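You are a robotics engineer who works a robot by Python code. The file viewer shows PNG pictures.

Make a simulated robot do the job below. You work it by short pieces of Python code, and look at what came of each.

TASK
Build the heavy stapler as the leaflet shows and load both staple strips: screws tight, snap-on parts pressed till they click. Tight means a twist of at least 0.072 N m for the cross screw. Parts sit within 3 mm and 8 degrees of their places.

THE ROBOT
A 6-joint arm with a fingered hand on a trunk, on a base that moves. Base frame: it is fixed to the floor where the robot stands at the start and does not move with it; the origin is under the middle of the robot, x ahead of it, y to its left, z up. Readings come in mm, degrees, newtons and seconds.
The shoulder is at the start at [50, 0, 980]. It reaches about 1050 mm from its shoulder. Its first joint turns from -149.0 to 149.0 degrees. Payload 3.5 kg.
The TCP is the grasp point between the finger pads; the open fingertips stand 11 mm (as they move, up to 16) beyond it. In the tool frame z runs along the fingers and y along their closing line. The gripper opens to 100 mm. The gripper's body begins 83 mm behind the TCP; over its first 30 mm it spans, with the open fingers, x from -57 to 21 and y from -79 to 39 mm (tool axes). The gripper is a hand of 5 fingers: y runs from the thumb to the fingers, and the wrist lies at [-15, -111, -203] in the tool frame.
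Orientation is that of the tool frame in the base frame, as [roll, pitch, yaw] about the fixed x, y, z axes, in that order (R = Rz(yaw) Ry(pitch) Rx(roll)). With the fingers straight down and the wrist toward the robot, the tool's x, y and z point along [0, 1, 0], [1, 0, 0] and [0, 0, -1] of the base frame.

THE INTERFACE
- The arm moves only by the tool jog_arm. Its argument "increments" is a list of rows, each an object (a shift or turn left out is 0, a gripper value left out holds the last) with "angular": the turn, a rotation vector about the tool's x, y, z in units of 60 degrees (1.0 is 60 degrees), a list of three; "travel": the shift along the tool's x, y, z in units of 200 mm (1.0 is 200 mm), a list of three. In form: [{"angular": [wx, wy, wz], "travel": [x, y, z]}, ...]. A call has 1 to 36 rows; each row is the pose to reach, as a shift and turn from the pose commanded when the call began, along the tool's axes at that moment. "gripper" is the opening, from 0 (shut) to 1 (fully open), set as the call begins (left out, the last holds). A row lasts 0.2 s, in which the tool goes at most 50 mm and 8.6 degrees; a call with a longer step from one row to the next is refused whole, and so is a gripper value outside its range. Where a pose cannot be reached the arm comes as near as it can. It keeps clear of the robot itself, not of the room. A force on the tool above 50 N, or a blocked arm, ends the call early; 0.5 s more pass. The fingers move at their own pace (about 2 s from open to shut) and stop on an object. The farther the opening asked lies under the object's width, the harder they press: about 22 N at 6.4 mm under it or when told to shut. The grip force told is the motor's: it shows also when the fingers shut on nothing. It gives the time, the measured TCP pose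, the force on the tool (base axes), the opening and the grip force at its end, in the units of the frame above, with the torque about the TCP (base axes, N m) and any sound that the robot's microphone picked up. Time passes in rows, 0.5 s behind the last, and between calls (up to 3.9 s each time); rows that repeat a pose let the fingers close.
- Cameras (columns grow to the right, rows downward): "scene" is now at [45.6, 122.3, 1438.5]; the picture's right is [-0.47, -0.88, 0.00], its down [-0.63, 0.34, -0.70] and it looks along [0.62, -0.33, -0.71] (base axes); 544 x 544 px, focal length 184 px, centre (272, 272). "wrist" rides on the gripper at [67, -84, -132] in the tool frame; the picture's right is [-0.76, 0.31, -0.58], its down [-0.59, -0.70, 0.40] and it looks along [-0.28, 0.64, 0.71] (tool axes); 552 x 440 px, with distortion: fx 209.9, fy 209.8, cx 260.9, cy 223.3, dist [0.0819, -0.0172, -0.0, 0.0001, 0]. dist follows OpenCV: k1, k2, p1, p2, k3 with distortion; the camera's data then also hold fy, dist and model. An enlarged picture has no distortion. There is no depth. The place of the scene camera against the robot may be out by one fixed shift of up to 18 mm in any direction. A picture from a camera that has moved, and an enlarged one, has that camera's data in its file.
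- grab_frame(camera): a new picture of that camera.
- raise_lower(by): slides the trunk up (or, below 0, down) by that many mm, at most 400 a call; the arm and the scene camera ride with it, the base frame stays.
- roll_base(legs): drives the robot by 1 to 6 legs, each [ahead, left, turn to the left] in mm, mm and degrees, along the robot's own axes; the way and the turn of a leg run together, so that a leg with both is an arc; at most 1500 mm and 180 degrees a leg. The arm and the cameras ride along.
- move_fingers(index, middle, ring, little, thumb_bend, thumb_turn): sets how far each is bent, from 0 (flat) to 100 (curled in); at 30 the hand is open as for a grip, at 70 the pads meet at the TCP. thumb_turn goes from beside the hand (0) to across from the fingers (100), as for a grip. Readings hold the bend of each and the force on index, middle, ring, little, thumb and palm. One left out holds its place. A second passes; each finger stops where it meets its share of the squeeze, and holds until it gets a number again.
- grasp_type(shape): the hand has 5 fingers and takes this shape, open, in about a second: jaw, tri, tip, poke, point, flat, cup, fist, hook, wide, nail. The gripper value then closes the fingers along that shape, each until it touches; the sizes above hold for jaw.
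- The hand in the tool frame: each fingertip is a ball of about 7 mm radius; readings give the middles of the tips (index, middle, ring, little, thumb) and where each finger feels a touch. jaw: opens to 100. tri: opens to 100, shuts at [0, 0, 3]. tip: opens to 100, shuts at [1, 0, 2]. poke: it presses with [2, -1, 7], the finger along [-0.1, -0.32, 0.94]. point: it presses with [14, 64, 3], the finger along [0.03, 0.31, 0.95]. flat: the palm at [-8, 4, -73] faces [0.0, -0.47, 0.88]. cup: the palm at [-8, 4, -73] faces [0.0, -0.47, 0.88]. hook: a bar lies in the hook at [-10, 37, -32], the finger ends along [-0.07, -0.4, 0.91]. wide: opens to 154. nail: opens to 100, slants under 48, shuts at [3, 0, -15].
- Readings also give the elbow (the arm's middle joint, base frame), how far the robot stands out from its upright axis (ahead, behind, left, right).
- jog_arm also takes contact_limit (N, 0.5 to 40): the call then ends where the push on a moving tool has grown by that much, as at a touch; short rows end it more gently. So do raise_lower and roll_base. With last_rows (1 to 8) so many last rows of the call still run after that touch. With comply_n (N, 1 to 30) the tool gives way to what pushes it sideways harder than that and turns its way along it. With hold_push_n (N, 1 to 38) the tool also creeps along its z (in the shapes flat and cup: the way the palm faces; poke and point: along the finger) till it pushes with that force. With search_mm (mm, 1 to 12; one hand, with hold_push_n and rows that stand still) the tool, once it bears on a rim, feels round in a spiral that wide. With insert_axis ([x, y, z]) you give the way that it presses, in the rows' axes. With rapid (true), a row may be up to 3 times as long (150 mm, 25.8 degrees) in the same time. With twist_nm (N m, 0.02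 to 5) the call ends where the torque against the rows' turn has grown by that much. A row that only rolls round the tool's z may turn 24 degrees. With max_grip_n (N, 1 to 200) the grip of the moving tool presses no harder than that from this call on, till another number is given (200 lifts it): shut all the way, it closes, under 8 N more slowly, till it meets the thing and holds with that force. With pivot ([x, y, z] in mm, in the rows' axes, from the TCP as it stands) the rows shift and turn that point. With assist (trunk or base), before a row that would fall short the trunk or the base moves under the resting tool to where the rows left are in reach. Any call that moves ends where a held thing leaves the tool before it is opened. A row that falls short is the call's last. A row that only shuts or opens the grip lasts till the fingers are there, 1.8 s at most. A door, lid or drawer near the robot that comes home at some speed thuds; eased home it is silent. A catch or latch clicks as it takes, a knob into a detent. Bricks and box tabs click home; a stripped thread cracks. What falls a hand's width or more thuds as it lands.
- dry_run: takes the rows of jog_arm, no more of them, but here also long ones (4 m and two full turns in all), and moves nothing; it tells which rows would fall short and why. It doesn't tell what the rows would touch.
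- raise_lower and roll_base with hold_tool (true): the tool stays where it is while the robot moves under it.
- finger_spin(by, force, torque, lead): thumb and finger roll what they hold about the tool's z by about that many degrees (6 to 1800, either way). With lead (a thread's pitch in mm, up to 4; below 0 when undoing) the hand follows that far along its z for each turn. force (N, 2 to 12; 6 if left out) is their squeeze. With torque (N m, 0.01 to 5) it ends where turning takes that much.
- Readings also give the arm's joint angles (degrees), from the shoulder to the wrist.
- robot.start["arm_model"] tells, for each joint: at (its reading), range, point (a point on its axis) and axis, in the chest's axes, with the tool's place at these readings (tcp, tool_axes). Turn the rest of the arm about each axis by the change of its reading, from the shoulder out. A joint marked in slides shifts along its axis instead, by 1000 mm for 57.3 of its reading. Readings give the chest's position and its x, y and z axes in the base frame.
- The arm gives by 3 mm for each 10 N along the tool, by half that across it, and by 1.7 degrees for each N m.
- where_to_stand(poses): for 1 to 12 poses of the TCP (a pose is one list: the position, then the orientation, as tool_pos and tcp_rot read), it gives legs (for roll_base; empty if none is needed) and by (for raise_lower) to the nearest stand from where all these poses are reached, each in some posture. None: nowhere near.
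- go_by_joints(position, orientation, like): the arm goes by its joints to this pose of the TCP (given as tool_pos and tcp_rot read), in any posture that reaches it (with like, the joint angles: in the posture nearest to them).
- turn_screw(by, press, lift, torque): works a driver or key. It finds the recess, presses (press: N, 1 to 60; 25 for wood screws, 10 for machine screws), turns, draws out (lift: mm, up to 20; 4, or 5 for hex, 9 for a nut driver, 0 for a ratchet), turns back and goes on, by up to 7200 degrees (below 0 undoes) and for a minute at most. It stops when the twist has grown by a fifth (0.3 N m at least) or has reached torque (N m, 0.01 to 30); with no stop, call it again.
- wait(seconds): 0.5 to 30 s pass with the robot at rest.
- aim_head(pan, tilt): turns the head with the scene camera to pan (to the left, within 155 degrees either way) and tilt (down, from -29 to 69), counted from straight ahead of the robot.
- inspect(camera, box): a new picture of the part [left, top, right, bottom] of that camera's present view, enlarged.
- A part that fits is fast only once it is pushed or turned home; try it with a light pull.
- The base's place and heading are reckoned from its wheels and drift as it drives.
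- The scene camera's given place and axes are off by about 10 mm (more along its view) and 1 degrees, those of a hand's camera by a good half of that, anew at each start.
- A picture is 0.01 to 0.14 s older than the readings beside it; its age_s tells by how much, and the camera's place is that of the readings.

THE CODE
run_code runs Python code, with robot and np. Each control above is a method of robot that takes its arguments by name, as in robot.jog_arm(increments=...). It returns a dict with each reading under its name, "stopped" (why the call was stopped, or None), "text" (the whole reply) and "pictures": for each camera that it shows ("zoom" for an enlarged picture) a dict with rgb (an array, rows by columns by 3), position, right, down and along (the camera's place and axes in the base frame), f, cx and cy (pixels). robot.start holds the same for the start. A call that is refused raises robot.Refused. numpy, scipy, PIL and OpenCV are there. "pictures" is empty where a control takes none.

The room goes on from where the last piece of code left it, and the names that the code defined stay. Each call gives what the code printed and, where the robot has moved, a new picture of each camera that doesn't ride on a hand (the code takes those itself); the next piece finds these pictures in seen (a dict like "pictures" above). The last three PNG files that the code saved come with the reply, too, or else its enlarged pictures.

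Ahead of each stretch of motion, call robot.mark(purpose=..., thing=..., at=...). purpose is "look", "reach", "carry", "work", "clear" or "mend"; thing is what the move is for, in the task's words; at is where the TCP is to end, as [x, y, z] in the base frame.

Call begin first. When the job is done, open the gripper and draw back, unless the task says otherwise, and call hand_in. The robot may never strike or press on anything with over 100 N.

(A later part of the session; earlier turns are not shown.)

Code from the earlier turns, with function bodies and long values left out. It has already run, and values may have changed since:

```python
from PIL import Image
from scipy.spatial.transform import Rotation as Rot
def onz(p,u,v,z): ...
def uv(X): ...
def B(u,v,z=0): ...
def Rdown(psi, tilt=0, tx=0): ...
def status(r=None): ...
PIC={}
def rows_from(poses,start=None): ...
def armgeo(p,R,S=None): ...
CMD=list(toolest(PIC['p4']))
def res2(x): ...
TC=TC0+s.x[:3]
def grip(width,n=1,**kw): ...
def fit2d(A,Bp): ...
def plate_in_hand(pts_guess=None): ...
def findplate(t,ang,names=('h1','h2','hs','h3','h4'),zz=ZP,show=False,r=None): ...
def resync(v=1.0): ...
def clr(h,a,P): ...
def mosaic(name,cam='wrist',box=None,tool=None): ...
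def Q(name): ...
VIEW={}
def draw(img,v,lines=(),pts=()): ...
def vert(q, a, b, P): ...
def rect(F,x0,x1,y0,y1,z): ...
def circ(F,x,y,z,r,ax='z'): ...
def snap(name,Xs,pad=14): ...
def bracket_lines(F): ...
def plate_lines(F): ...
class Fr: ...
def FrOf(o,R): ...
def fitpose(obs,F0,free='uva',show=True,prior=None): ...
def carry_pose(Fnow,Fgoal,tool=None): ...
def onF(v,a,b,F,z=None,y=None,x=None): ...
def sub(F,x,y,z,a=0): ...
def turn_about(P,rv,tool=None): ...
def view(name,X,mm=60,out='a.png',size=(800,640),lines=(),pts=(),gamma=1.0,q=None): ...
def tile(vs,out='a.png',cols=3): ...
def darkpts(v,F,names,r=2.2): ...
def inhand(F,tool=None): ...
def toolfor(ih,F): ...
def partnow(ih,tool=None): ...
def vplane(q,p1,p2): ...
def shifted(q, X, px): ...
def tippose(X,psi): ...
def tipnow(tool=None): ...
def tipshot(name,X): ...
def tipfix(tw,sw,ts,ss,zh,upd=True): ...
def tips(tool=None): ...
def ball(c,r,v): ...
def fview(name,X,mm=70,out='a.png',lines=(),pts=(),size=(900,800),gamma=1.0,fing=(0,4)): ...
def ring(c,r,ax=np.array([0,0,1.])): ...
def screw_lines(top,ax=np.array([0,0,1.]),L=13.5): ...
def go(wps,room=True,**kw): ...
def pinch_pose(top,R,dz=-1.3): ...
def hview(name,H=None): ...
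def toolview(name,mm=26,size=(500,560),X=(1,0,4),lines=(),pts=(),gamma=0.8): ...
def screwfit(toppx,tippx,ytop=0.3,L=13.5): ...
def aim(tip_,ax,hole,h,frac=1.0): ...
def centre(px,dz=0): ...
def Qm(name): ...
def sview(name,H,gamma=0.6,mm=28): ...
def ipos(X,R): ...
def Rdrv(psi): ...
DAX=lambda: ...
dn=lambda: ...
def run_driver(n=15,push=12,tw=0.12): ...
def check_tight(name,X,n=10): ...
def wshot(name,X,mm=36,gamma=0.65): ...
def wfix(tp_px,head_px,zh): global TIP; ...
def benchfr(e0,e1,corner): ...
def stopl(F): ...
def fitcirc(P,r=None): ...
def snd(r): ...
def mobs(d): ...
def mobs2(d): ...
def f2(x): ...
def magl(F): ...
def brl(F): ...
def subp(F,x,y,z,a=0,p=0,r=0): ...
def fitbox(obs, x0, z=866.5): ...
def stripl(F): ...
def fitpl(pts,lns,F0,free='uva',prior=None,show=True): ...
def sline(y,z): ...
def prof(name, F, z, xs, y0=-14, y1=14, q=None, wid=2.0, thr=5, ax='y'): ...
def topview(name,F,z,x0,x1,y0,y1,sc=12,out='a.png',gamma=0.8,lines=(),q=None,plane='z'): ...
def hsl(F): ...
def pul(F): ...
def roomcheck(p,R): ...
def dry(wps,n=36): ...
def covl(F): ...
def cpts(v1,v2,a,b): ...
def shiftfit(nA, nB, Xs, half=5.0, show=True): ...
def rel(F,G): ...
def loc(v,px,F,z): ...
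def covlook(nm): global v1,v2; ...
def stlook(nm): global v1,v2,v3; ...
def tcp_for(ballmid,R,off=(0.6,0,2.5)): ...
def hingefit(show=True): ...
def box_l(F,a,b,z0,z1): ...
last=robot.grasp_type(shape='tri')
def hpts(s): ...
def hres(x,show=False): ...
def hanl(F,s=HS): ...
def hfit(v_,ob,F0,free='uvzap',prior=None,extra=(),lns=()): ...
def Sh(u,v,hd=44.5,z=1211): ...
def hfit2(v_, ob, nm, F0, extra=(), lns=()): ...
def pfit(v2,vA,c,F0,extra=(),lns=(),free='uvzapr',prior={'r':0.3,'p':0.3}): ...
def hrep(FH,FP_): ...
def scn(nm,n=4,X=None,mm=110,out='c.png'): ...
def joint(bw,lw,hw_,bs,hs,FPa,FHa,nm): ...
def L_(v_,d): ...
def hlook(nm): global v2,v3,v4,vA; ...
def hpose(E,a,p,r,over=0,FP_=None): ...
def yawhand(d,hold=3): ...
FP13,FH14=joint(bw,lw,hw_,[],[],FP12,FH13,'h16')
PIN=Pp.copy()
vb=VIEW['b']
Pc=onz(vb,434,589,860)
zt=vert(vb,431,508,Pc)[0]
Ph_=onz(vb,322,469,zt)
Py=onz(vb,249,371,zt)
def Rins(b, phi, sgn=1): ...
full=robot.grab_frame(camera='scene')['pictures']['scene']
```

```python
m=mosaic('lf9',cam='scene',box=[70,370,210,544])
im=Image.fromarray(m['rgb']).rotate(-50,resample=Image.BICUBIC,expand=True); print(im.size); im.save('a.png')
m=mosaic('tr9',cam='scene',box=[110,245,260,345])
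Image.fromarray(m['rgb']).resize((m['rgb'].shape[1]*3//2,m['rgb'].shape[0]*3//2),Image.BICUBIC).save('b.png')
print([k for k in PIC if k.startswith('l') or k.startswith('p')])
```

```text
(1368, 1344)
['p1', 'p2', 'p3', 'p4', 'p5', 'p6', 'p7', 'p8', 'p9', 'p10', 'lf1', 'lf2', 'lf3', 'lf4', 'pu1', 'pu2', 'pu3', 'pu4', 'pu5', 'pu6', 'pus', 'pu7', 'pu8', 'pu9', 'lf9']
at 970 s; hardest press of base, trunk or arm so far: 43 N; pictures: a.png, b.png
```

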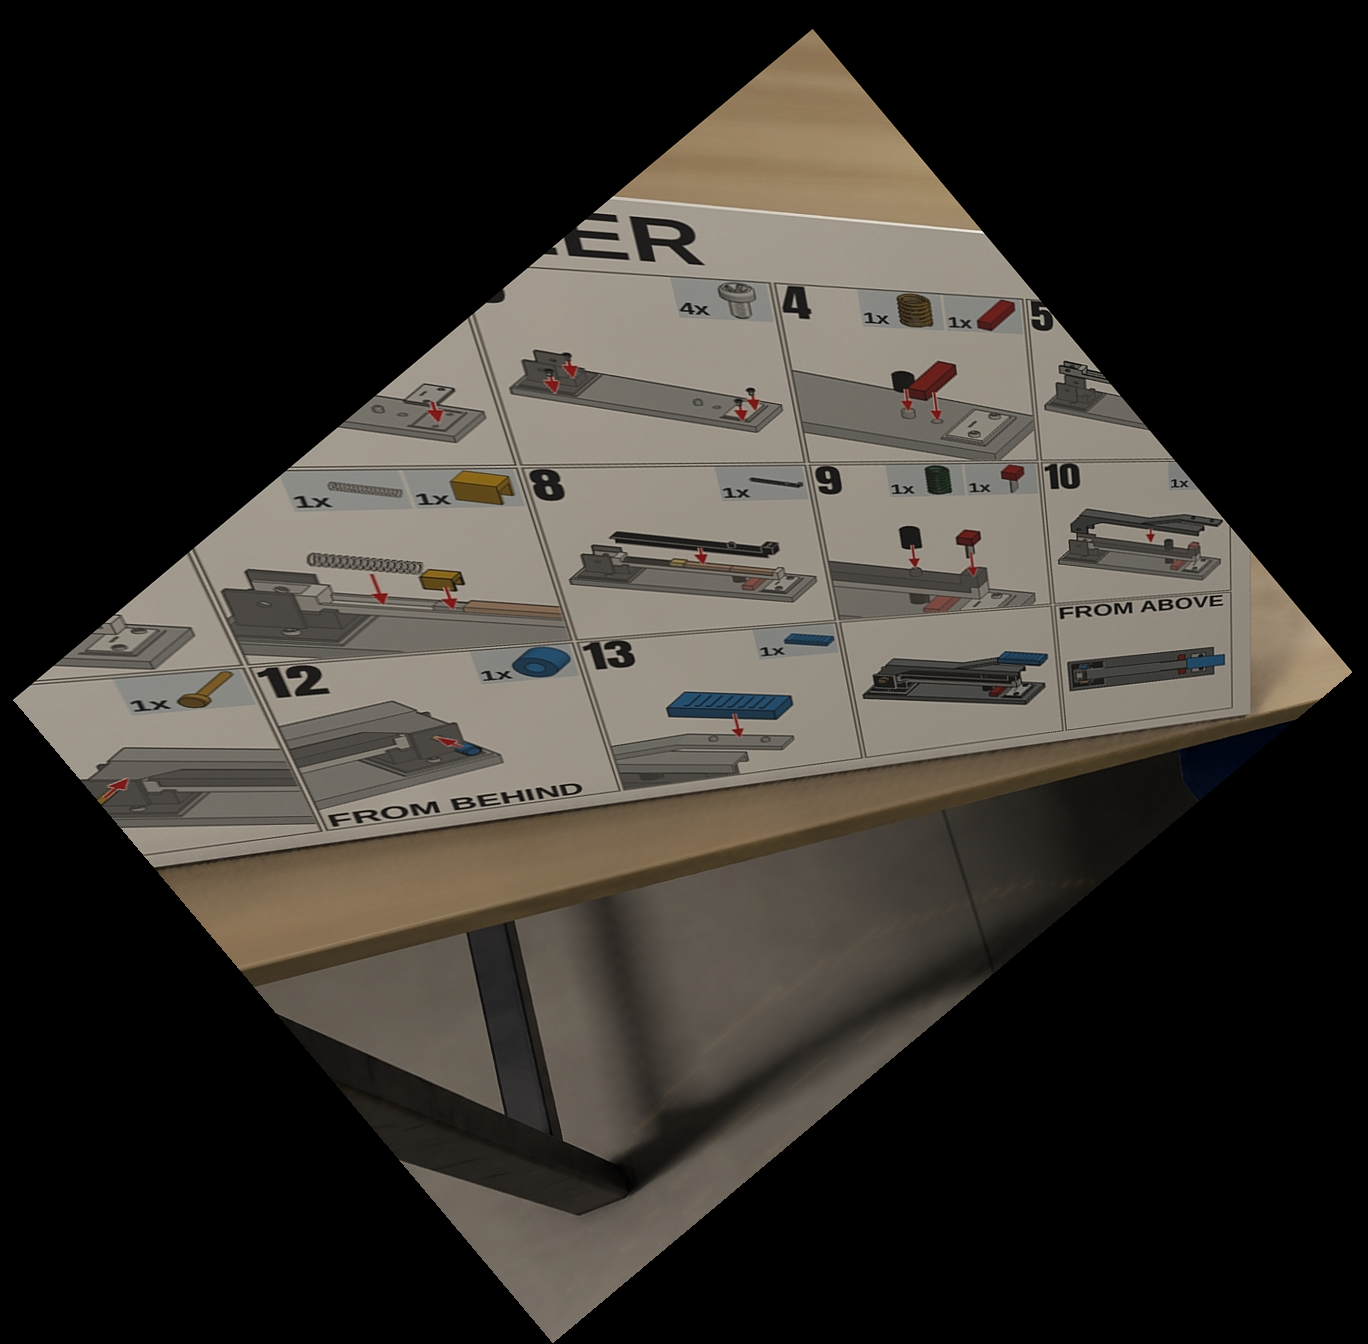

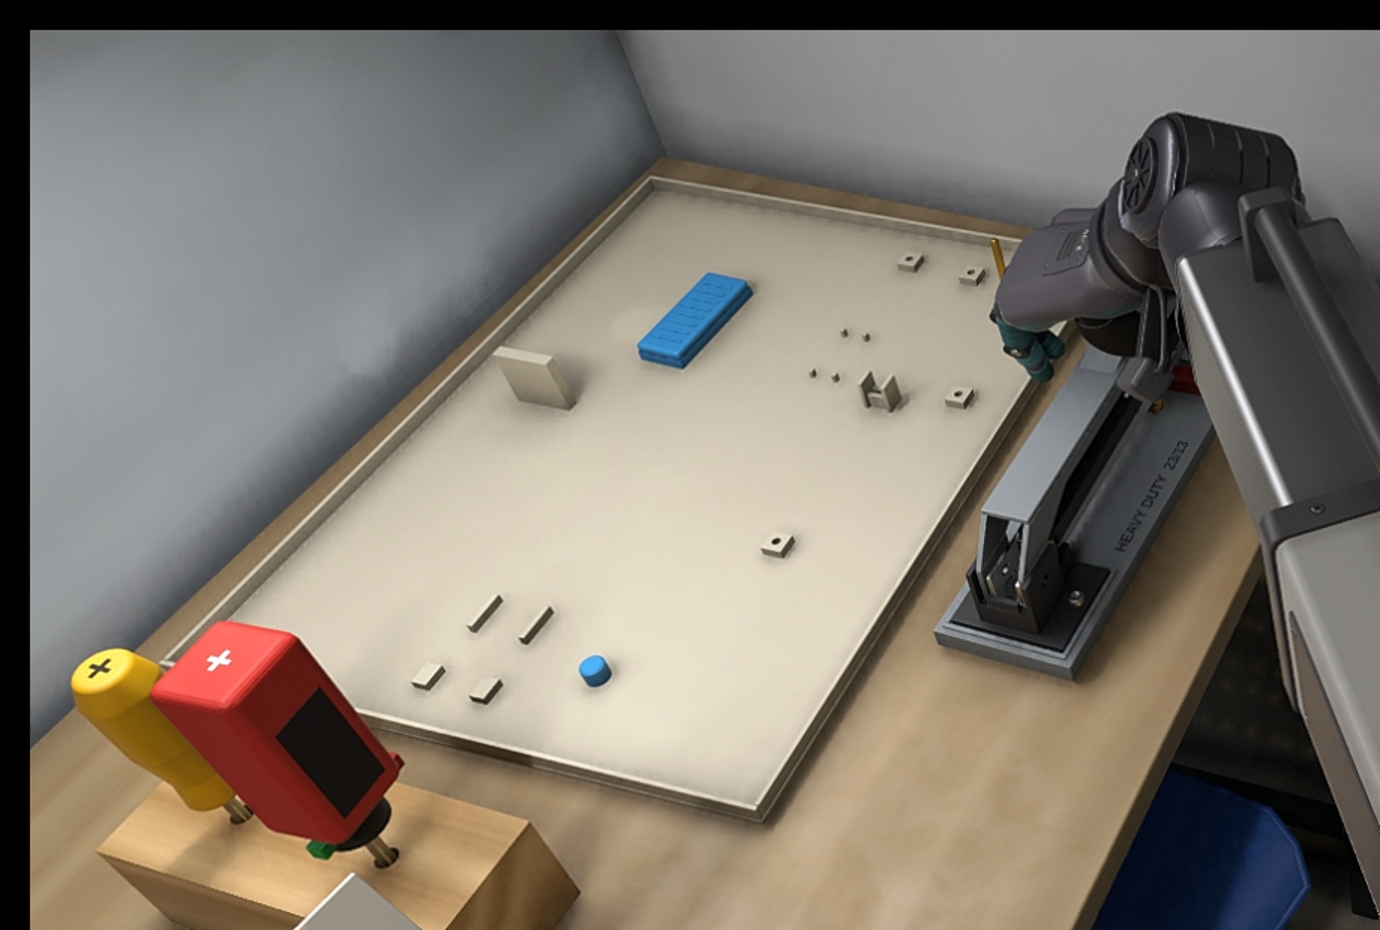

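```python
def chk(p,R):
    try:
        rows=rows_from([(p,R)],tuple(CMD)); t=robot.dry_run(increments=rows)['text']
    except Exception as e: t=str(e)
    return t[:110]
for psi,T in [(0,25),(-20,35),(-30,40),(-30,35),(-35,42)]:
    R=Rdown(psi,T); p=tcp_for(PIN+np.array([0,0,17.]),R); print('pick',psi,T,armgeo(p,R),roomcheck(p,R),chk(p,R))
for u_,v_,psi in [(1060,370,0),(1060,370,-3),(1050,360,5),(1170,400,0)]:
  for T in (-10,-5,0,35):
    R=Rdown(psi,T); p=tcp_for(B(u_,v_,883),R); print('piv',u_,v_,psi,T,armgeo(p,R),chk(p,R))
for b in (22,30):
  for phi in (0,-20,-40):
    R=Rins(b,phi)
    for y in (-70,-26):
        p=tcp_for(FP13(29.6,y,32.4),R); print('ins',b,phi,y,armgeo(p,R),'cam',FP13.R.T@(p+R@TC-FP13(29.6,-18.6,32.4)).round(0),chk(p,R))
print(last['fingertips'])
```

```text
pick 0 25 {'W': array([1252.46,  233.63, 1063.15]), 'L': 794, 'elev': -11, 'bend': 37} [] every row is in reach
fingertips at the last pose, as now bent (base frame): [[1312.0, -585.0, 884.0], [1302.0
pick -20 35 {'W': array([1214.47,  249.81, 1042.89]), 'L': 783, 'elev': -12, 'bend': 38} [] every row is in reach
fingertips at the last pose, as now bent (base frame): [[1305.0, -594.0, 886.0], [1293.0
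pick -30 40 {'W': array([1195.31,  265.37, 1030.89]), 'L': 783, 'elev': -13, 'bend': 41} [] every row is in reach
fingertips at the last pose, as now bent (base frame): [[1300.0, -598.0, 886.0], [1288.0
pick -30 35 {'W': array([1202.01,  276.97, 1042.89]), 'L': 793, 'elev': -12, 'bend': 45} [] every row is in reach
fingertips at the last pose, as now bent (base frame): [[1300.0, -598.0, 886.0], [1288.0
pick -35 42 {'W': array([1187.01,  276.14, 1025.78]), 'L': 787, 'elev': -14, 'bend': 43} [] every row is in reach
fingertips at the last pose, as now bent (base frame): [[1297.0, -600.0, 886.0], [1285.0
piv 1060 370 0 -10 {'W': array([ 949.  ,  390.32, 1088.09]), 'L': 746, 'elev': -9, 'bend': 77} every row is in reach
fingertips at the last pose, as now bent (base frame): [[1093.0, -371.0, 880.0], [1084.0
piv 1060 370 0 -5 {'W': array([ 949.  ,  372.37, 1089.08]), 'L': 729, 'elev': -10, 'bend': 73} every row is in reach
fingertips at the last pose, as now bent (base frame): [[1093.0, -371.0, 881.0], [1084.0
piv 1060 370 0 0 {'W': array([ 949. ,  354.4, 1088.5]), 'L': 713, 'elev': -10, 'bend': 69} every row is in reach
fingertips at the last pose, as now bent (base frame): [[1093.0, -371.0, 881.0], [1084.0
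piv 1060 370 0 35 {'W': array([ 949.  ,  239.35, 1042.39]), 'L': 621, 'elev': -16, 'bend': 34} every row is in reach
fingertips at the last pose, as now bent (base frame): [[1093.0, -371.0, 886.0], [1085.0
piv 1060 370 -3 -10 {'W': array([ 950.22,  396.1 , 1088.09]), 'L': 752, 'elev': -9, 'bend': 79} every row is in reach
fingertips at the last pose, as now bent (base frame): [[1092.0, -373.0, 880.0], [1082.0
piv 1060 370 -3 -5 {'W': array([ 949.28,  378.18, 1089.08]), 'L': 735, 'elev': -9, 'bend': 75} every row is in reach
fingertips at the last pose, as now bent (base frame): [[1092.0, -372.0, 881.0], [1082.0
piv 1060 370 -3 0 {'W': array([ 948.34,  360.23, 1088.5 ]), 'L': 718, 'elev': -10, 'bend': 70} every row is in reach
fingertips at the last pose, as now bent (base frame): [[1093.0, -372.0, 881.0], [1082.0
piv 1060 370 -3 35 {'W': array([ 942.31,  245.34, 1042.39]), 'L': 624, 'elev': -16, 'bend': 36} every row is in reach
fingertips at the last pose, as now bent (base frame): [[1092.0, -373.0, 886.0], [1083.0
piv 1050 360 5 -10 {'W': array([ 937.65,  370.57, 1088.09]), 'L': 724, 'elev': -10, 'bend': 74} every row is in reach
fingertips at the last pose, as now bent (base frame): [[1080.0, -370.0, 880.0], [1072.0
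piv 1050 360 5 -5 {'W': array([ 939.22,  352.69, 1089.08]), 'L': 708, 'elev': -10, 'bend': 70} every row is in reach
fingertips at the last pose, as now bent (base frame): [[1080.0, -370.0, 881.0], [1072.0
piv 1050 360 5 0 {'W': array([ 940.78,  334.79, 1088.5 ]), 'L': 692, 'elev': -10, 'bend': 65} every row is in reach
fingertips at the last pose, as now bent (base frame): [[1080.0, -370.0, 881.0], [1072.0
piv 1050 360 5 35 {'W': array([ 950.81,  220.17, 1042.39]), 'L': 606, 'elev': -16, 'bend': 30} every row is in reach
fingertips at the last pose, as now bent (base frame): [[1080.0, -370.0, 886.0], [1073.0
piv 1170 400 0 -10 {'W': array([1059.  ,  420.32, 1088.09]), 'L': 819, 'elev': -9, 'bend': 74} every row is in reach
fingertips at the last pose, as now bent (base frame): [[1198.0, -415.0, 880.0], [1189.0
piv 1170 400 0 -5 {'W': array([1059.  ,  402.37, 1089.08]), 'L': 803, 'elev': -9, 'bend': 70} every row is in reach
fingertips at the last pose, as now bent (base frame): [[1199.0, -415.0, 880.0], [1189.0
piv 1170 400 0 0 {'W': array([1059. ,  384.4, 1088.5]), 'L': 788, 'elev': -9, 'bend': 65} every row is in reach
fingertips at the last pose, as now bent (base frame): [[1199.0, -414.0, 881.0], [1189.0
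piv 1170 400 0 35 {'W': array([1059.  ,  269.35, 1042.39]), 'L': 701, 'elev': -14, 'bend': 31} every row is in reach
fingertips at the last pose, as now bent (base frame): [[1198.0, -415.0, 886.0], [1190.0
ins 22 0 -70 {'W': array([ 988.01,   39.21, 1093.58]), 'L': 470, 'elev': -14, 'bend': 39} cam [-88.82 -38.08 152.08] would fall short: row 1 (row 1: joint 3 at its end (1 is at the shoulder); short by 18.0 mm and 10.0 degrees; 
ins 22 0 -26 {'W': array([ 990.32,   83.15, 1093.41]), 'L': 504, 'elev': -13, 'bend': 41} cam [-88.47   5.85 152.25] every row is in reach
fingertips at the last pose, as now bent (base frame): [[1006.0, -560.0, 910.0], [996.0,
ins 22 -20 -70 {'W': array([1057.66,   35.67, 1120.43]), 'L': 512, 'elev': -10, 'bend': 54} cam [-32.03 -38.03 173.94] every row is in reach
fingertips at the last pose, as now bent (base frame): [[976.0, -592.0, 899.0], [965.0, 
ins 22 -20 -26 {'W': array([1059.97,   79.6 , 1120.26]), 'L': 542, 'elev': -10, 'bend': 55} cam [-31.69   5.9  173.11] every row is in reach
fingertips at the last pose, as now bent (base frame): [[1005.0, -559.0, 898.0], [993.0,
ins 22 -40 -70 {'W': array([1132.27,   31.76, 1121.81]), 'L': 567, 'elev': -9, 'bend': 71} cam [ 29.68 -37.54 173.78] every row is in reach
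fingertips at the last pose, as now bent (base frame): [[972.0, -589.0, 889.0], [959.0, 
ins 22 -40 -26 {'W': array([1134.58,   75.69, 1121.63]), 'L': 595, 'elev': -9, 'bend': 71} cam [ 30.03   6.39 173.95] every row is in reach
fingertips at the last pose, as now bent (base frame): [[1001.0, -555.0, 889.0], [988.0,
ins 30 0 -70 {'W': array([ 986.71,   14.43, 1079.06]), 'L': 456, 'elev': -17, 'bend': 30} cam [-88.94 -59.35 153.  ] would fall short: row 1 (row 1: joint 3 at its end (1 is at the shoulder); short by 30.0 mm and 19.0 degrees; 
ins 30 0 -26 {'W': array([ 989.02,   58.37, 1078.89]), 'L': 488, 'elev': -16, 'bend': 32} cam [-88.59 -15.41 152.17] every row is in reach
fingertips at the last pose, as now bent (base frame): [[1005.0, -560.0, 910.0], [996.0,
ins 30 -20 -70 {'W': array([1051.37,   11.15, 1106.79]), 'L': 494, 'elev': -12, 'bend': 47} cam [-30.75 -59.39 173.85] every row is in reach
fingertips at the last pose, as now bent (base frame): [[976.0, -593.0, 900.0], [965.0, 
ins 30 -20 -26 {'W': array([1053.67,   55.09, 1106.61]), 'L': 524, 'elev': -11, 'bend': 48} cam [-31.81 -15.36 174.02] every row is in reach
fingertips at the last pose, as now bent (base frame): [[1005.0, -559.0, 899.0], [993.0,
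ins 30 -40 -70 {'W': array([1121.59,    7.48, 1110.7 ]), 'L': 546, 'elev': -10, 'bend': 65} cam [ 30.21 -59.56 173.69] every row is in reach
fingertips at the last pose, as now bent (base frame): [[972.0, -589.0, 890.0], [959.0, 
ins 30 -40 -26 {'W': array([1123.89,   51.42, 1110.53]), 'L': 574, 'elev': -10, 'bend': 65} cam [ 29.91 -14.87 173.87] every row is in reach
fingertips at the last pose, as now bent (base frame): [[1001.0, -556.0, 889.0], [988.0,
[[8.3, 31.4, 3.7], [-7.9, 31.8, 2.7], [-23.9, -16.9, -41.3], [-32.8, -16.9, -48.4], [0.3, -33.5, 3.0]]
at 970 s; hardest press of base, trunk or arm so far: 43 N; pictures: scene
```

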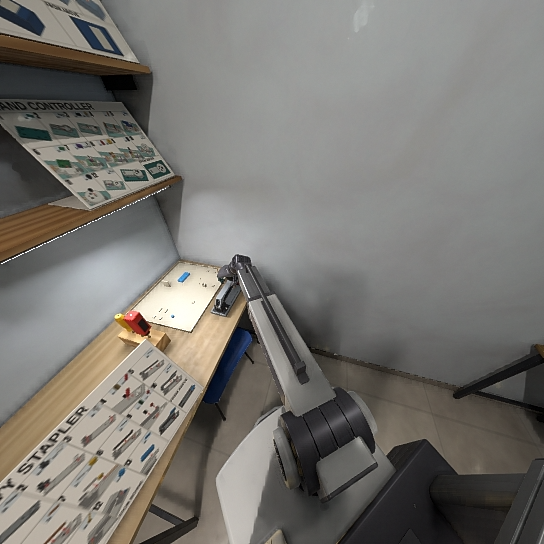

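```python
robot.mark(purpose='clear',thing='handle',at=[float(x) for x in B(1232,196,1005)])
go([(B(1232,196,1005),CMD[1].copy())],step=25)
last=robot.grasp_type(shape='tip'); resync(); print(last['fingertips'])
Rp=Rdown(-35,38); pg=tcp_for(PIN+np.array([0,0,17.]),Rp)
robot.mark(purpose='reach',thing='hinge pin',at=[float(x) for x in pg])
go([(pg+B(-15,0,0)+np.array([0,0,125.]),Rp),(pg+np.array([0,0,52.]),Rp)],gripper=0.32,hold=1,blend=40)
print(last['fingertips'])
snap('pi1',[PIN+np.array([0,0,60.]),PIN+B(25,25,0),PIN+B(-25,-25,0),PIN+B(25,-25,0),PIN+B(-25,25,0),CMD[0]+30*CMD[1][:,1],CMD[0]-30*CMD[1][:,1]])
fview('pi1',PIN+np.array([0,0,35.]),110,'a.png',lines=[([PIN,PIN+np.array([0,0,53.5])],(255,0,0))])
scn('pi1s',X=B(1330,260,940),mm=300)
```

```text
t 971.5 uv [1231.9   196.66 1005.1 ] psi 89.1 zaxis [ 15.9   1.1 -55. ] F [-0.01  0.5   0.5 ] T [ 0.  0. 10.] w 52.6 gf 0.2 ff [0.0, 0.1, 0.0, 0.0, 0.0, 0.0] J [8.2, 89.1, 0.0, 8.9, 26.0, -55.8, -66.4] stop None {}
   cmd [1232.57  196.7  1004.71] meas-cmd [ 0.77  0.94 -0.39] [ 0.03 -0.03  0.  ]
[[1.3, 55.4, -0.3], [-9.1, -9.7, -30.6], [-23.9, -16.9, -41.3], [-32.8, -16.9, -48.4], [0.8, -57.4, 2.5]]
t 977.1 uv [1360.84  330.93  936.1 ] psi -34.9 zaxis [ 20.1  29.  -45.2] F [ 0.04 -0.22  0.  ] T [ -6.   8. -20.] w 31.4 gf 0.0 ff [0.1, 0.0, 0.0, 0.0, 0.0, 0.0] J [-3.7, 80.9, 0.0, 17.4, -44.9, -49.0, 116.5] stop None {}
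   cmd [1361.55  332.25  936.19] meas-cmd [-1.26 -1.19 -1.52] [0.08 0.06 0.17]
[[0.3, 23.4, 4.5], [-9.1, -12.3, -31.6], [-23.9, -16.9, -41.3], [-33.8, -15.6, -48.3], [1.0, -24.0, 2.5]]
at 977 s; hardest press of base, trunk or arm so far: 43 N; pictures: scene, a.png, c.png
```

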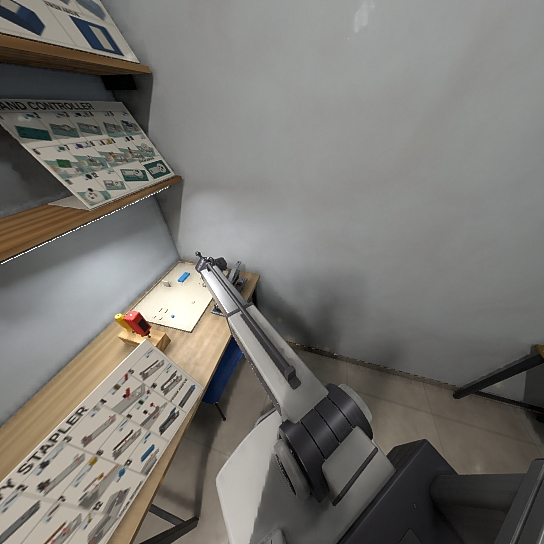

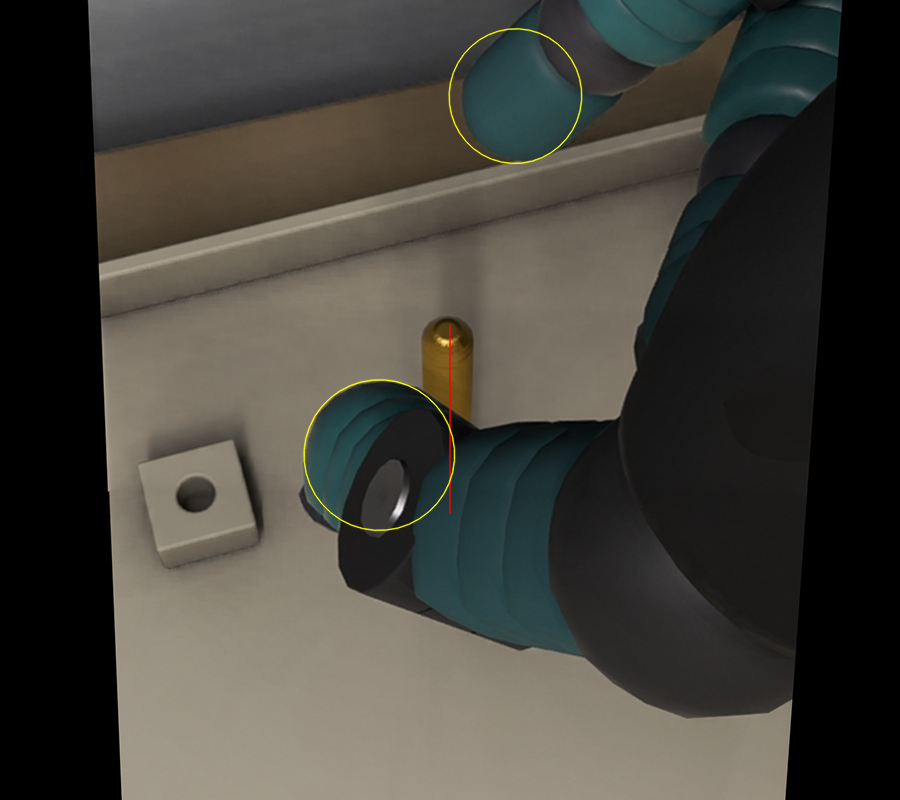

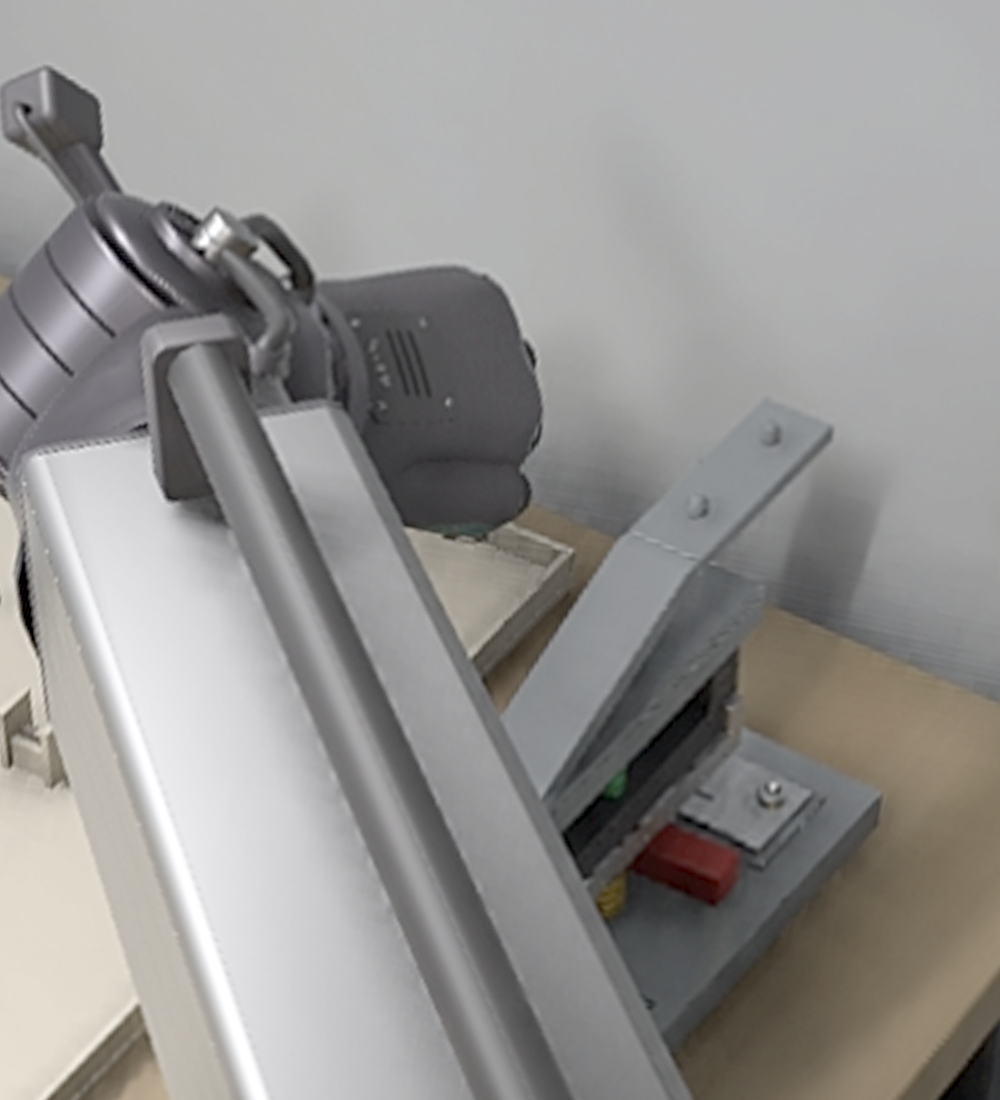

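```python
pg=tcp_for(PIN+np.array([0,0,16.5]),Rp,off=(0.6,0,3.0))
go([(pg+np.array([0,0,14.]),Rp)],step=20,quiet=True)
go([(pg,Rp)],step=6,hold=1,contact_limit=3.0)
print(last['fingertips'],last.get('touch'))
snap('pi2',[PIN+np.array([0,0,60.]),PIN+B(25,25,0),PIN+B(-25,-25,0),PIN+B(25,-25,0),PIN+B(-25,25,0),CMD[0]+30*CMD[1][:,1],CMD[0]-30*CMD[1][:,1]])
FPin=Fr(1363.46,334.61,866.5,0)
cl=[CMD[0]+CMD[1]@np.array([0.6,y,3.0]) for y in (-20,20)]
a_=np.linspace(0,2*np.pi,40); hd=lambda z: [PIN+np.array([7*np.cos(t),7*np.sin(t),z]) for t in a_]
fview('pi2',PIN+np.array([0,0,25.]),80,'a.png',lines=[([PIN,PIN+np.array([0,0,53.5])],(255,0,0)),(cl,(0,255,0)),(hd(5.8),(0,255,255))])
```

```text
t 979.6 uv [1360.16  333.43  886.7 ] psi -35.2 zaxis [ 20.1  29.  -45.2] F [-0.78  0.03 -0.2 ] T [ 2. 14. 40.] w 31.4 gf 0.1 ff [0.0, 0.1, 0.0, 0.0, 0.1, 0.1] J [-4.0, 77.4, 0.0, 18.0, -47.5, -47.0, 120.7] stop None {}
   cmd [1360.06  334.41  886.  ] meas-cmd [-2.35  1.92  1.13] [ 0.18  0.17 -0.18]
[[0.3, 23.4, 4.5], [-9.1, -12.3, -31.6], [-23.9, -16.9, -41.3], [-33.8, -15.6, -48.3], [1.0, -24.0, 2.5]] None
at 980 s; hardest press of base, trunk or arm so far: 43 N; pictures: scene, a.png
```

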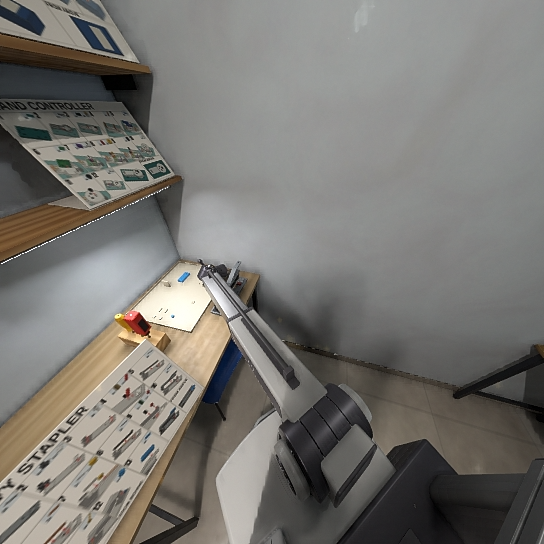

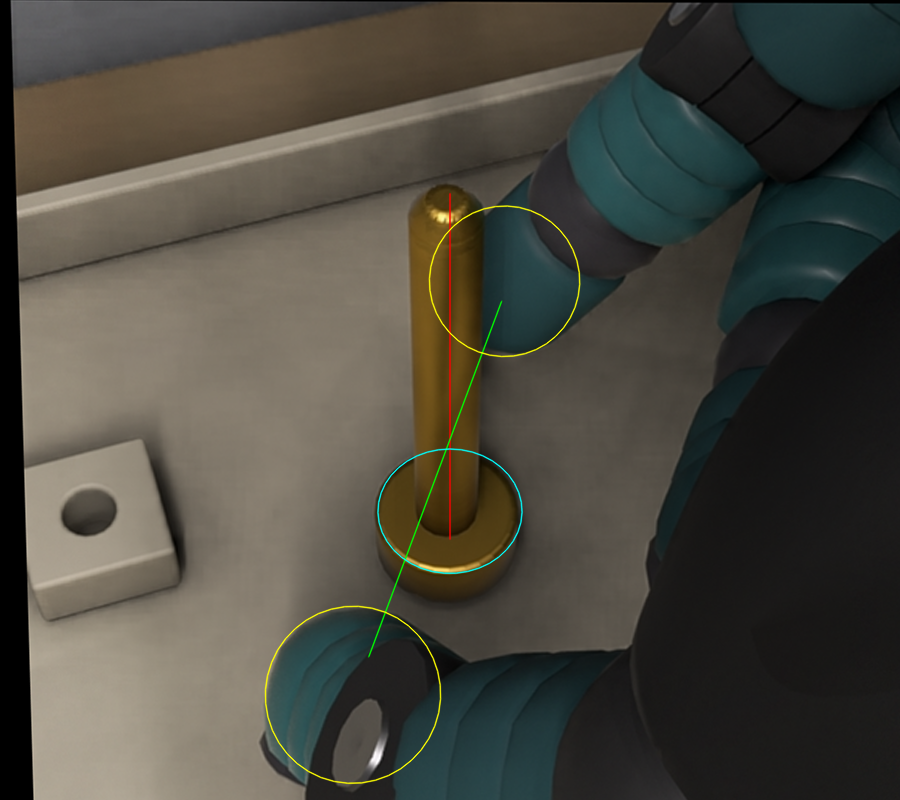

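```python
v=VIEW['a']; p_,R_=PIC['pi2']['tool']
hc=onz(v,447.5,510.5,866.5+5.8); tp=onz(v,445,196,866.5+53.3)
print(uv(hc),uv(tp),uv(p_))
bm=p_+R_@np.array([0.65,-0.2,3.2]); d=hc-bm
xh=R_[:,0]*[1,1,0]; xh/=np.linalg.norm(xh)
print('pin rel ball mid: along xh',d@xh,'along y',d@R_[:,1],'ball height',bm[2]-866.5)
```

```text
[1363.47  334.86  872.3 ] [1363.48  335.01  919.8 ] [1360.06  334.41  886.  ]
pin rel ball mid: along xh -0.13645010813046474 along y 2.781708229000161 ball height 17.377024507988267
at 980 s; hardest press of base, trunk or arm so far: 43 N; pictures: none, as the robot has not moved
```

```python
go([(CMD[0]+2.6*R_[:,1]+np.array([0,0,-0.8]),CMD[1].copy())],step=3,hold=2,gripper=0.17,upd=False)
grip(0,n=1,max_grip_n=5); status()
if last['gripper_width']>9 if 'gripper_width' in last else False: grip(0,n=1); status()
print(last['fingertips'],last.get('touch')); print(last['text'][-600:])
snap('pi3',[PIN+np.array([0,0,60.]),PIN+B(25,25,0),PIN+B(-25,-25,0),PIN+B(25,-25,0),PIN+B(-25,25,0),CMD[0]+30*CMD[1][:,1],CMD[0]-30*CMD[1][:,1]])
fview('pi3',PIN+np.array([0,0,25.]),80,'a.png',lines=[([PIN,PIN+np.array([0,0,53.5])],(255,0,0)),(hd(5.8),(0,255,255))])
```

```text
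t 980.7 uv [1363.51  331.73  885.  ] psi -35.2 zaxis [ 20.1  29.  -45.2] F [ 0.39 -0.33  0.6 ] T [-25.  32.  30.] w 21.6 gf 2.1 ff [5.3, 0.0, 0.2, 0.0, 5.4, 0.0] J [-3.7, 77.3, 0.0, 18.0, -47.4, -46.9, 120.5] stop None {}
   cmd [1362.18  332.91  885.19] meas-cmd [ 0.78 -0.75 -0.23] [ 0.04  0.05 -0.01]
t 981.4 uv [1363.36  331.75  885.2 ] psi -35.2 zaxis [ 20.1  29.  -45.2] F [0.61 0.35 0.6 ] T [ -2. -14. -10.] w 5.2 gf 5.8 ff [3.4, 0.1, 0.0, 0.1, 3.4, 0.0] J [-3.7, 77.3, 0.0, 18.0, -47.4, -46.9, 120.5] stop None {}
[[2.3, 8.6, 1.7], [-9.4, -13.8, -39.7], [-22.0, -18.3, -46.4], [-31.9, -16.4, -56.4], [0.6, -7.8, 1.6]] [[2.2, 4.5, 3.1], None, None, None, [2.1, -2.3, 2.0]]
, [-22.0, -18.3, -46.4], [-31.9, -16.4, -56.4], [0.6, -7.8, 1.6]]
touch: [[2.2, 4.5, 3.1], -, -, -, [2.1, -2.3, 2.0]]
joint angles: [-3.7, 77.3, 0.0, 18.0, -47.4, -46.9, 120.5]
elbow: [1020.0, -525.8, 1057.3]
joints allow a turn about the tool's z of: [10.0, -60.0]
trunk travel left (down, up): [-706.0, 4.0]
robot x, y, heading: [305.9, -646.6, 6.6]
stands out: [992.0, 341.0, 310.0, 310.0]
chest position: [304.6, -652.4, 1212.1]
chest axes: [[0.9936, 0.113, 0.0002], [-0.113, 0.9936, -0.0007], [-0.0003, 0.0007, 1.0]]
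head pan, tilt: [-30.1, 42.0]
hardest press of base, trunk or arm so far: 43 N
at 981 s; hardest press of base, trunk or arm so far: 43 N; pictures: scene, a.png
```

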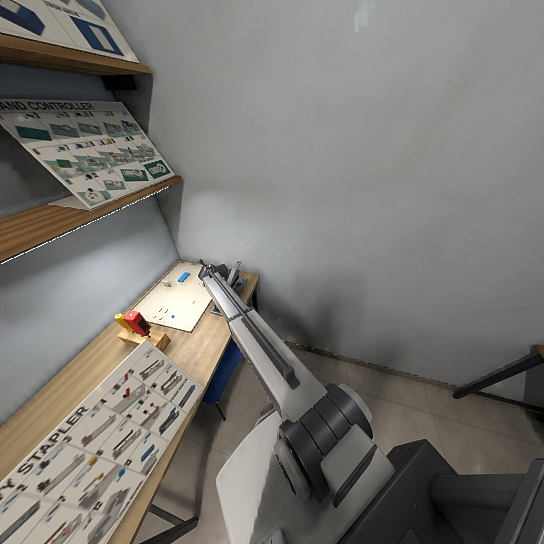

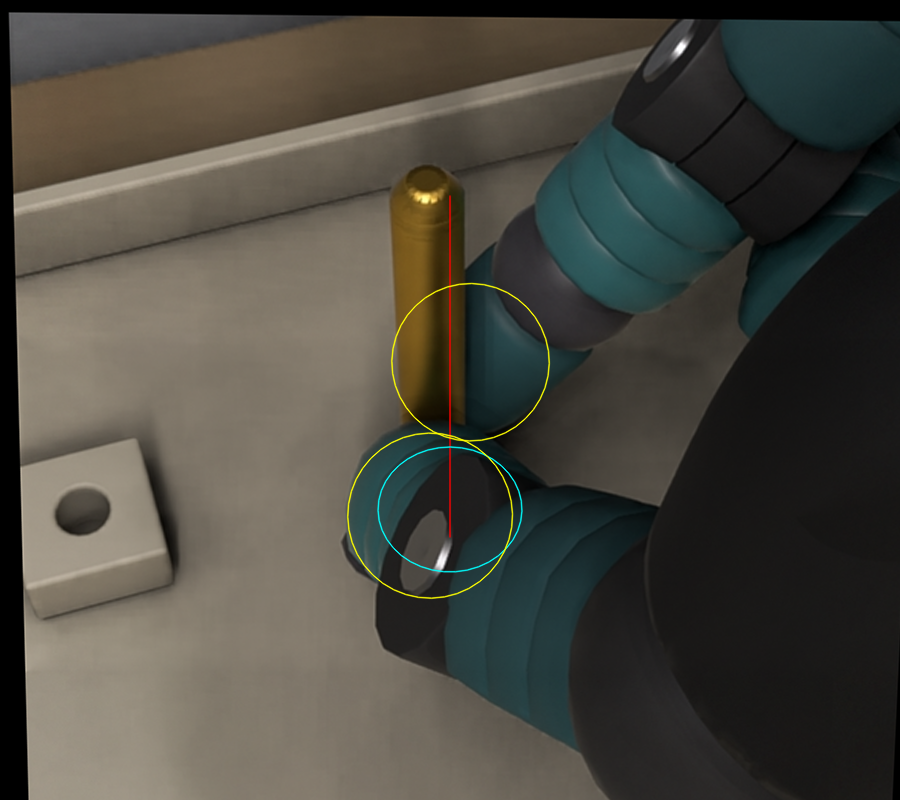

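```python
GP=np.array([2.15,1.1,2.55])
Rv0=Rdown(5,-10); PV0=B(1110,405,866.5)
robot.mark(purpose='carry',thing='hinge pin',at=[float(x) for x in tcp_for(PV0+np.array([0,0,22.]),Rv0,GP)])
go([(CMD[0]+np.array([0,0,42.]),CMD[1].copy()),(tcp_for(PV0+B(40,-8,48),Rv0,GP),Rdown(2,-4)),(tcp_for(PV0+np.array([0,0,22.]),Rv0,GP),Rv0)],step=30,hold=1,blend=25)
print(last['fingertips'],last.get('touch'))
def pinlook(nm,mm=90):
    G=CMD[0]+CMD[1]@GP
    snap(nm,[G+CMD[1]@np.array(d_,float) for d_ in [(45,0,0),(0,0,-45),(-25,0,0),(0,25,0),(0,-25,0),(30,0,35),(0,0,25)]])
    fview(nm,G+CMD[1]@np.array([12,0,0.]),mm,'a.png',gamma=0.8)
    scn(nm+'s',X=G,mm=130)
pinlook('pi4')
```

```text
t 984.5 uv [1109.77  400.76  890.8 ] psi 5.3 zaxis [  1.1 -10.  -56.4] F [-1.77  0.65  0.1 ] T [ 20. -10.  10.] w 4.4 gf 2.9 ff [0.0, 0.0, 0.1, 0.1, 0.0, 0.1] J [-21.1, 81.4, 0.0, 17.3, -38.4, -72.8, 65.8] stop stopped in row 13: the held thing left the tool; the commanded pose is now the measured one {}
   cmd [1110.    400.23  890.86] meas-cmd [0. 0. 0.] [0. 0. 0.]
[[2.1, 7.0, 1.9], [-8.0, -14.8, -42.7], [-22.9, -18.3, -49.1], [-32.5, -17.3, -57.2], [1.9, -5.1, 1.5]] None
at 985 s; hardest press of base, trunk or arm so far: 43 N; pictures: scene, a.png, c.png
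```

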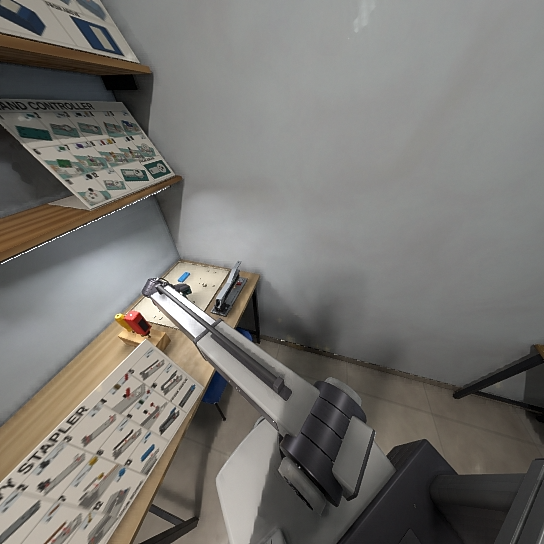

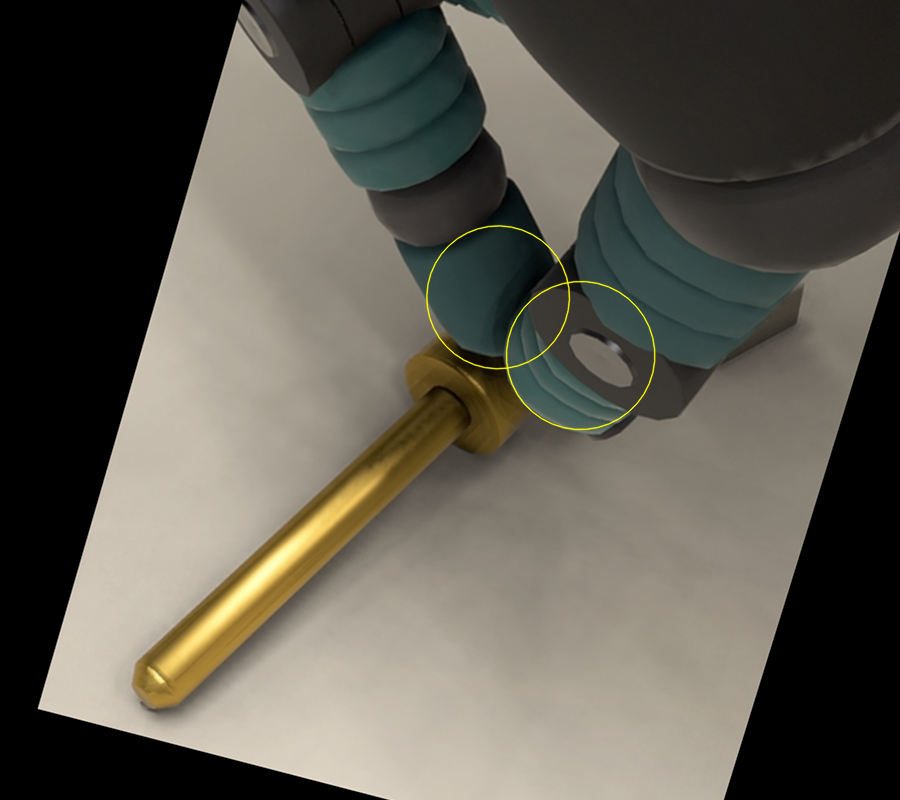

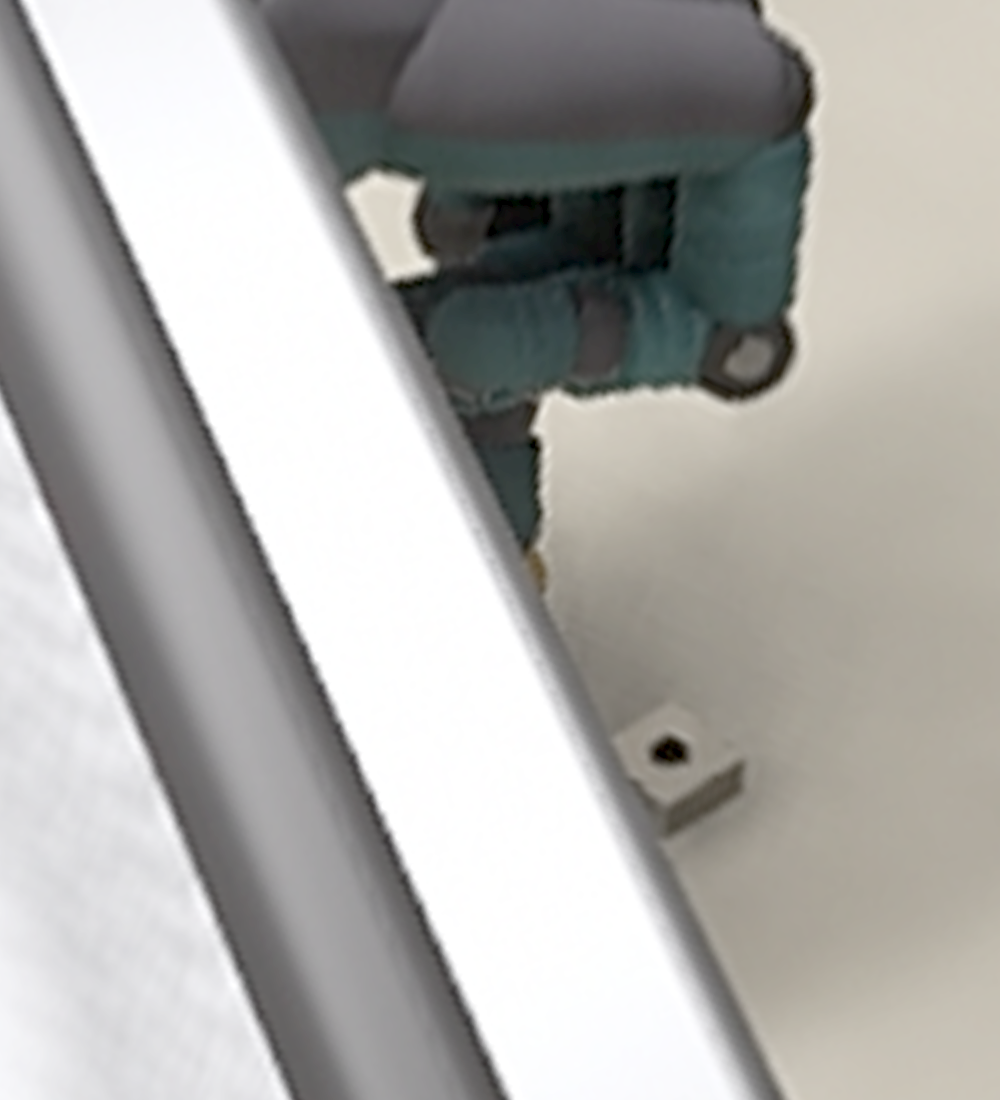

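```python
from scipy.optimize import least_squares
def pinmodel(H,d):
    # H centre of the head's outer face, d unit axis toward the tip
    e1=np.cross(d,[0,0,1.]); 
    if np.linalg.norm(e1)<0.1: e1=np.cross(d,[1.,0,0])
    e1/=np.linalg.norm(e1); e2=np.cross(d,e1); a=np.linspace(0,2*np.pi,40)
    c=lambda s,r:[H+d*s+r*(np.cos(t)*e1+np.sin(t)*e2) for t in a]
    return c
def pinlines(H,d,q,L=53.5,col=(0,255,0)):
    c=pinmodel(H,d); o=np.array(q['position']); out=[(c(0,7),col),(c(5.8,7),col),(c(5.8,2.95),col),(c(L-2.2,2.95),col),(c(L,1.2),col)]
    n=np.cross(d,H+d*25-o); n/=np.linalg.norm(n)
    for s in (-1,1): out.append(([H+d*5.8+s*2.95*n,H+d*(L-2.2)+s*2.95*n],col))
    return out
snap('pi5',[PV0+B(a,b,0) for a in (-50,25) for b in (-20,70)])
v=fview('pi5',PV0+B(-8,22,5),70,'a.png',gamma=0.8,size=(1000,900))
v4_=view('pi4',PV0+B(-8,22,5),70,None,size=(1000,900))
print(np.abs(v['rgb'].astype(int)-v4_['rgb'])[300:700,200:600].mean())
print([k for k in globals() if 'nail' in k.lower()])
```

```text
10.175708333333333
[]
at 985 s; hardest press of base, trunk or arm so far: 43 N; pictures: a.png
```

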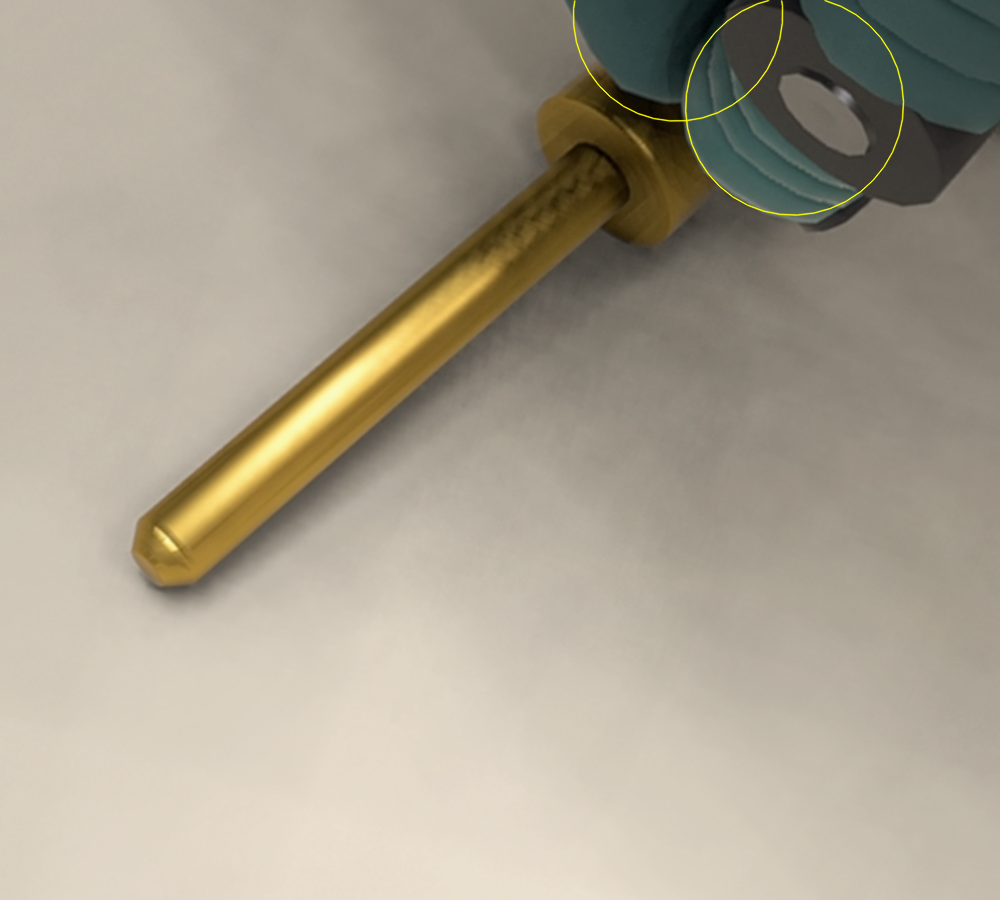

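```python
v=VIEW['a']
A=onz(v,597,177,866.5+6.98); Tp=onz(v,153,570,866.5+2.75); d=Tp-A; print(uv(A),uv(Tp),np.linalg.norm(d)); d/=np.linalg.norm(d)
Hh=A-5.8*d; print(uv(Hh),uv(d*100),np.degrees(np.arctan2(uv(d*100)[1],uv(d*100)[0])))
Lp=np.linalg.norm(Tp-Hh)
view('pi5',PV0+B(-8,22,5),70,'a.png',gamma=0.8,size=(1000,900),lines=pinlines(Hh,d,Q('pi5'),Lp))
view('pi4',PV0+B(-8,22,5),70,'b.png',gamma=0.8,size=(1000,900),lines=pinlines(Hh,d,Q('pi4'),Lp))
```

```text
[1118.7   407.66  873.48] [1107.5   451.72  869.25] 45.65438969677538
[1120.12  402.07  874.02] [-24.52  96.5   -9.27] 104.25688530574494
at 985 s; hardest press of base, trunk or arm so far: 43 N; pictures: a.png, b.png
```

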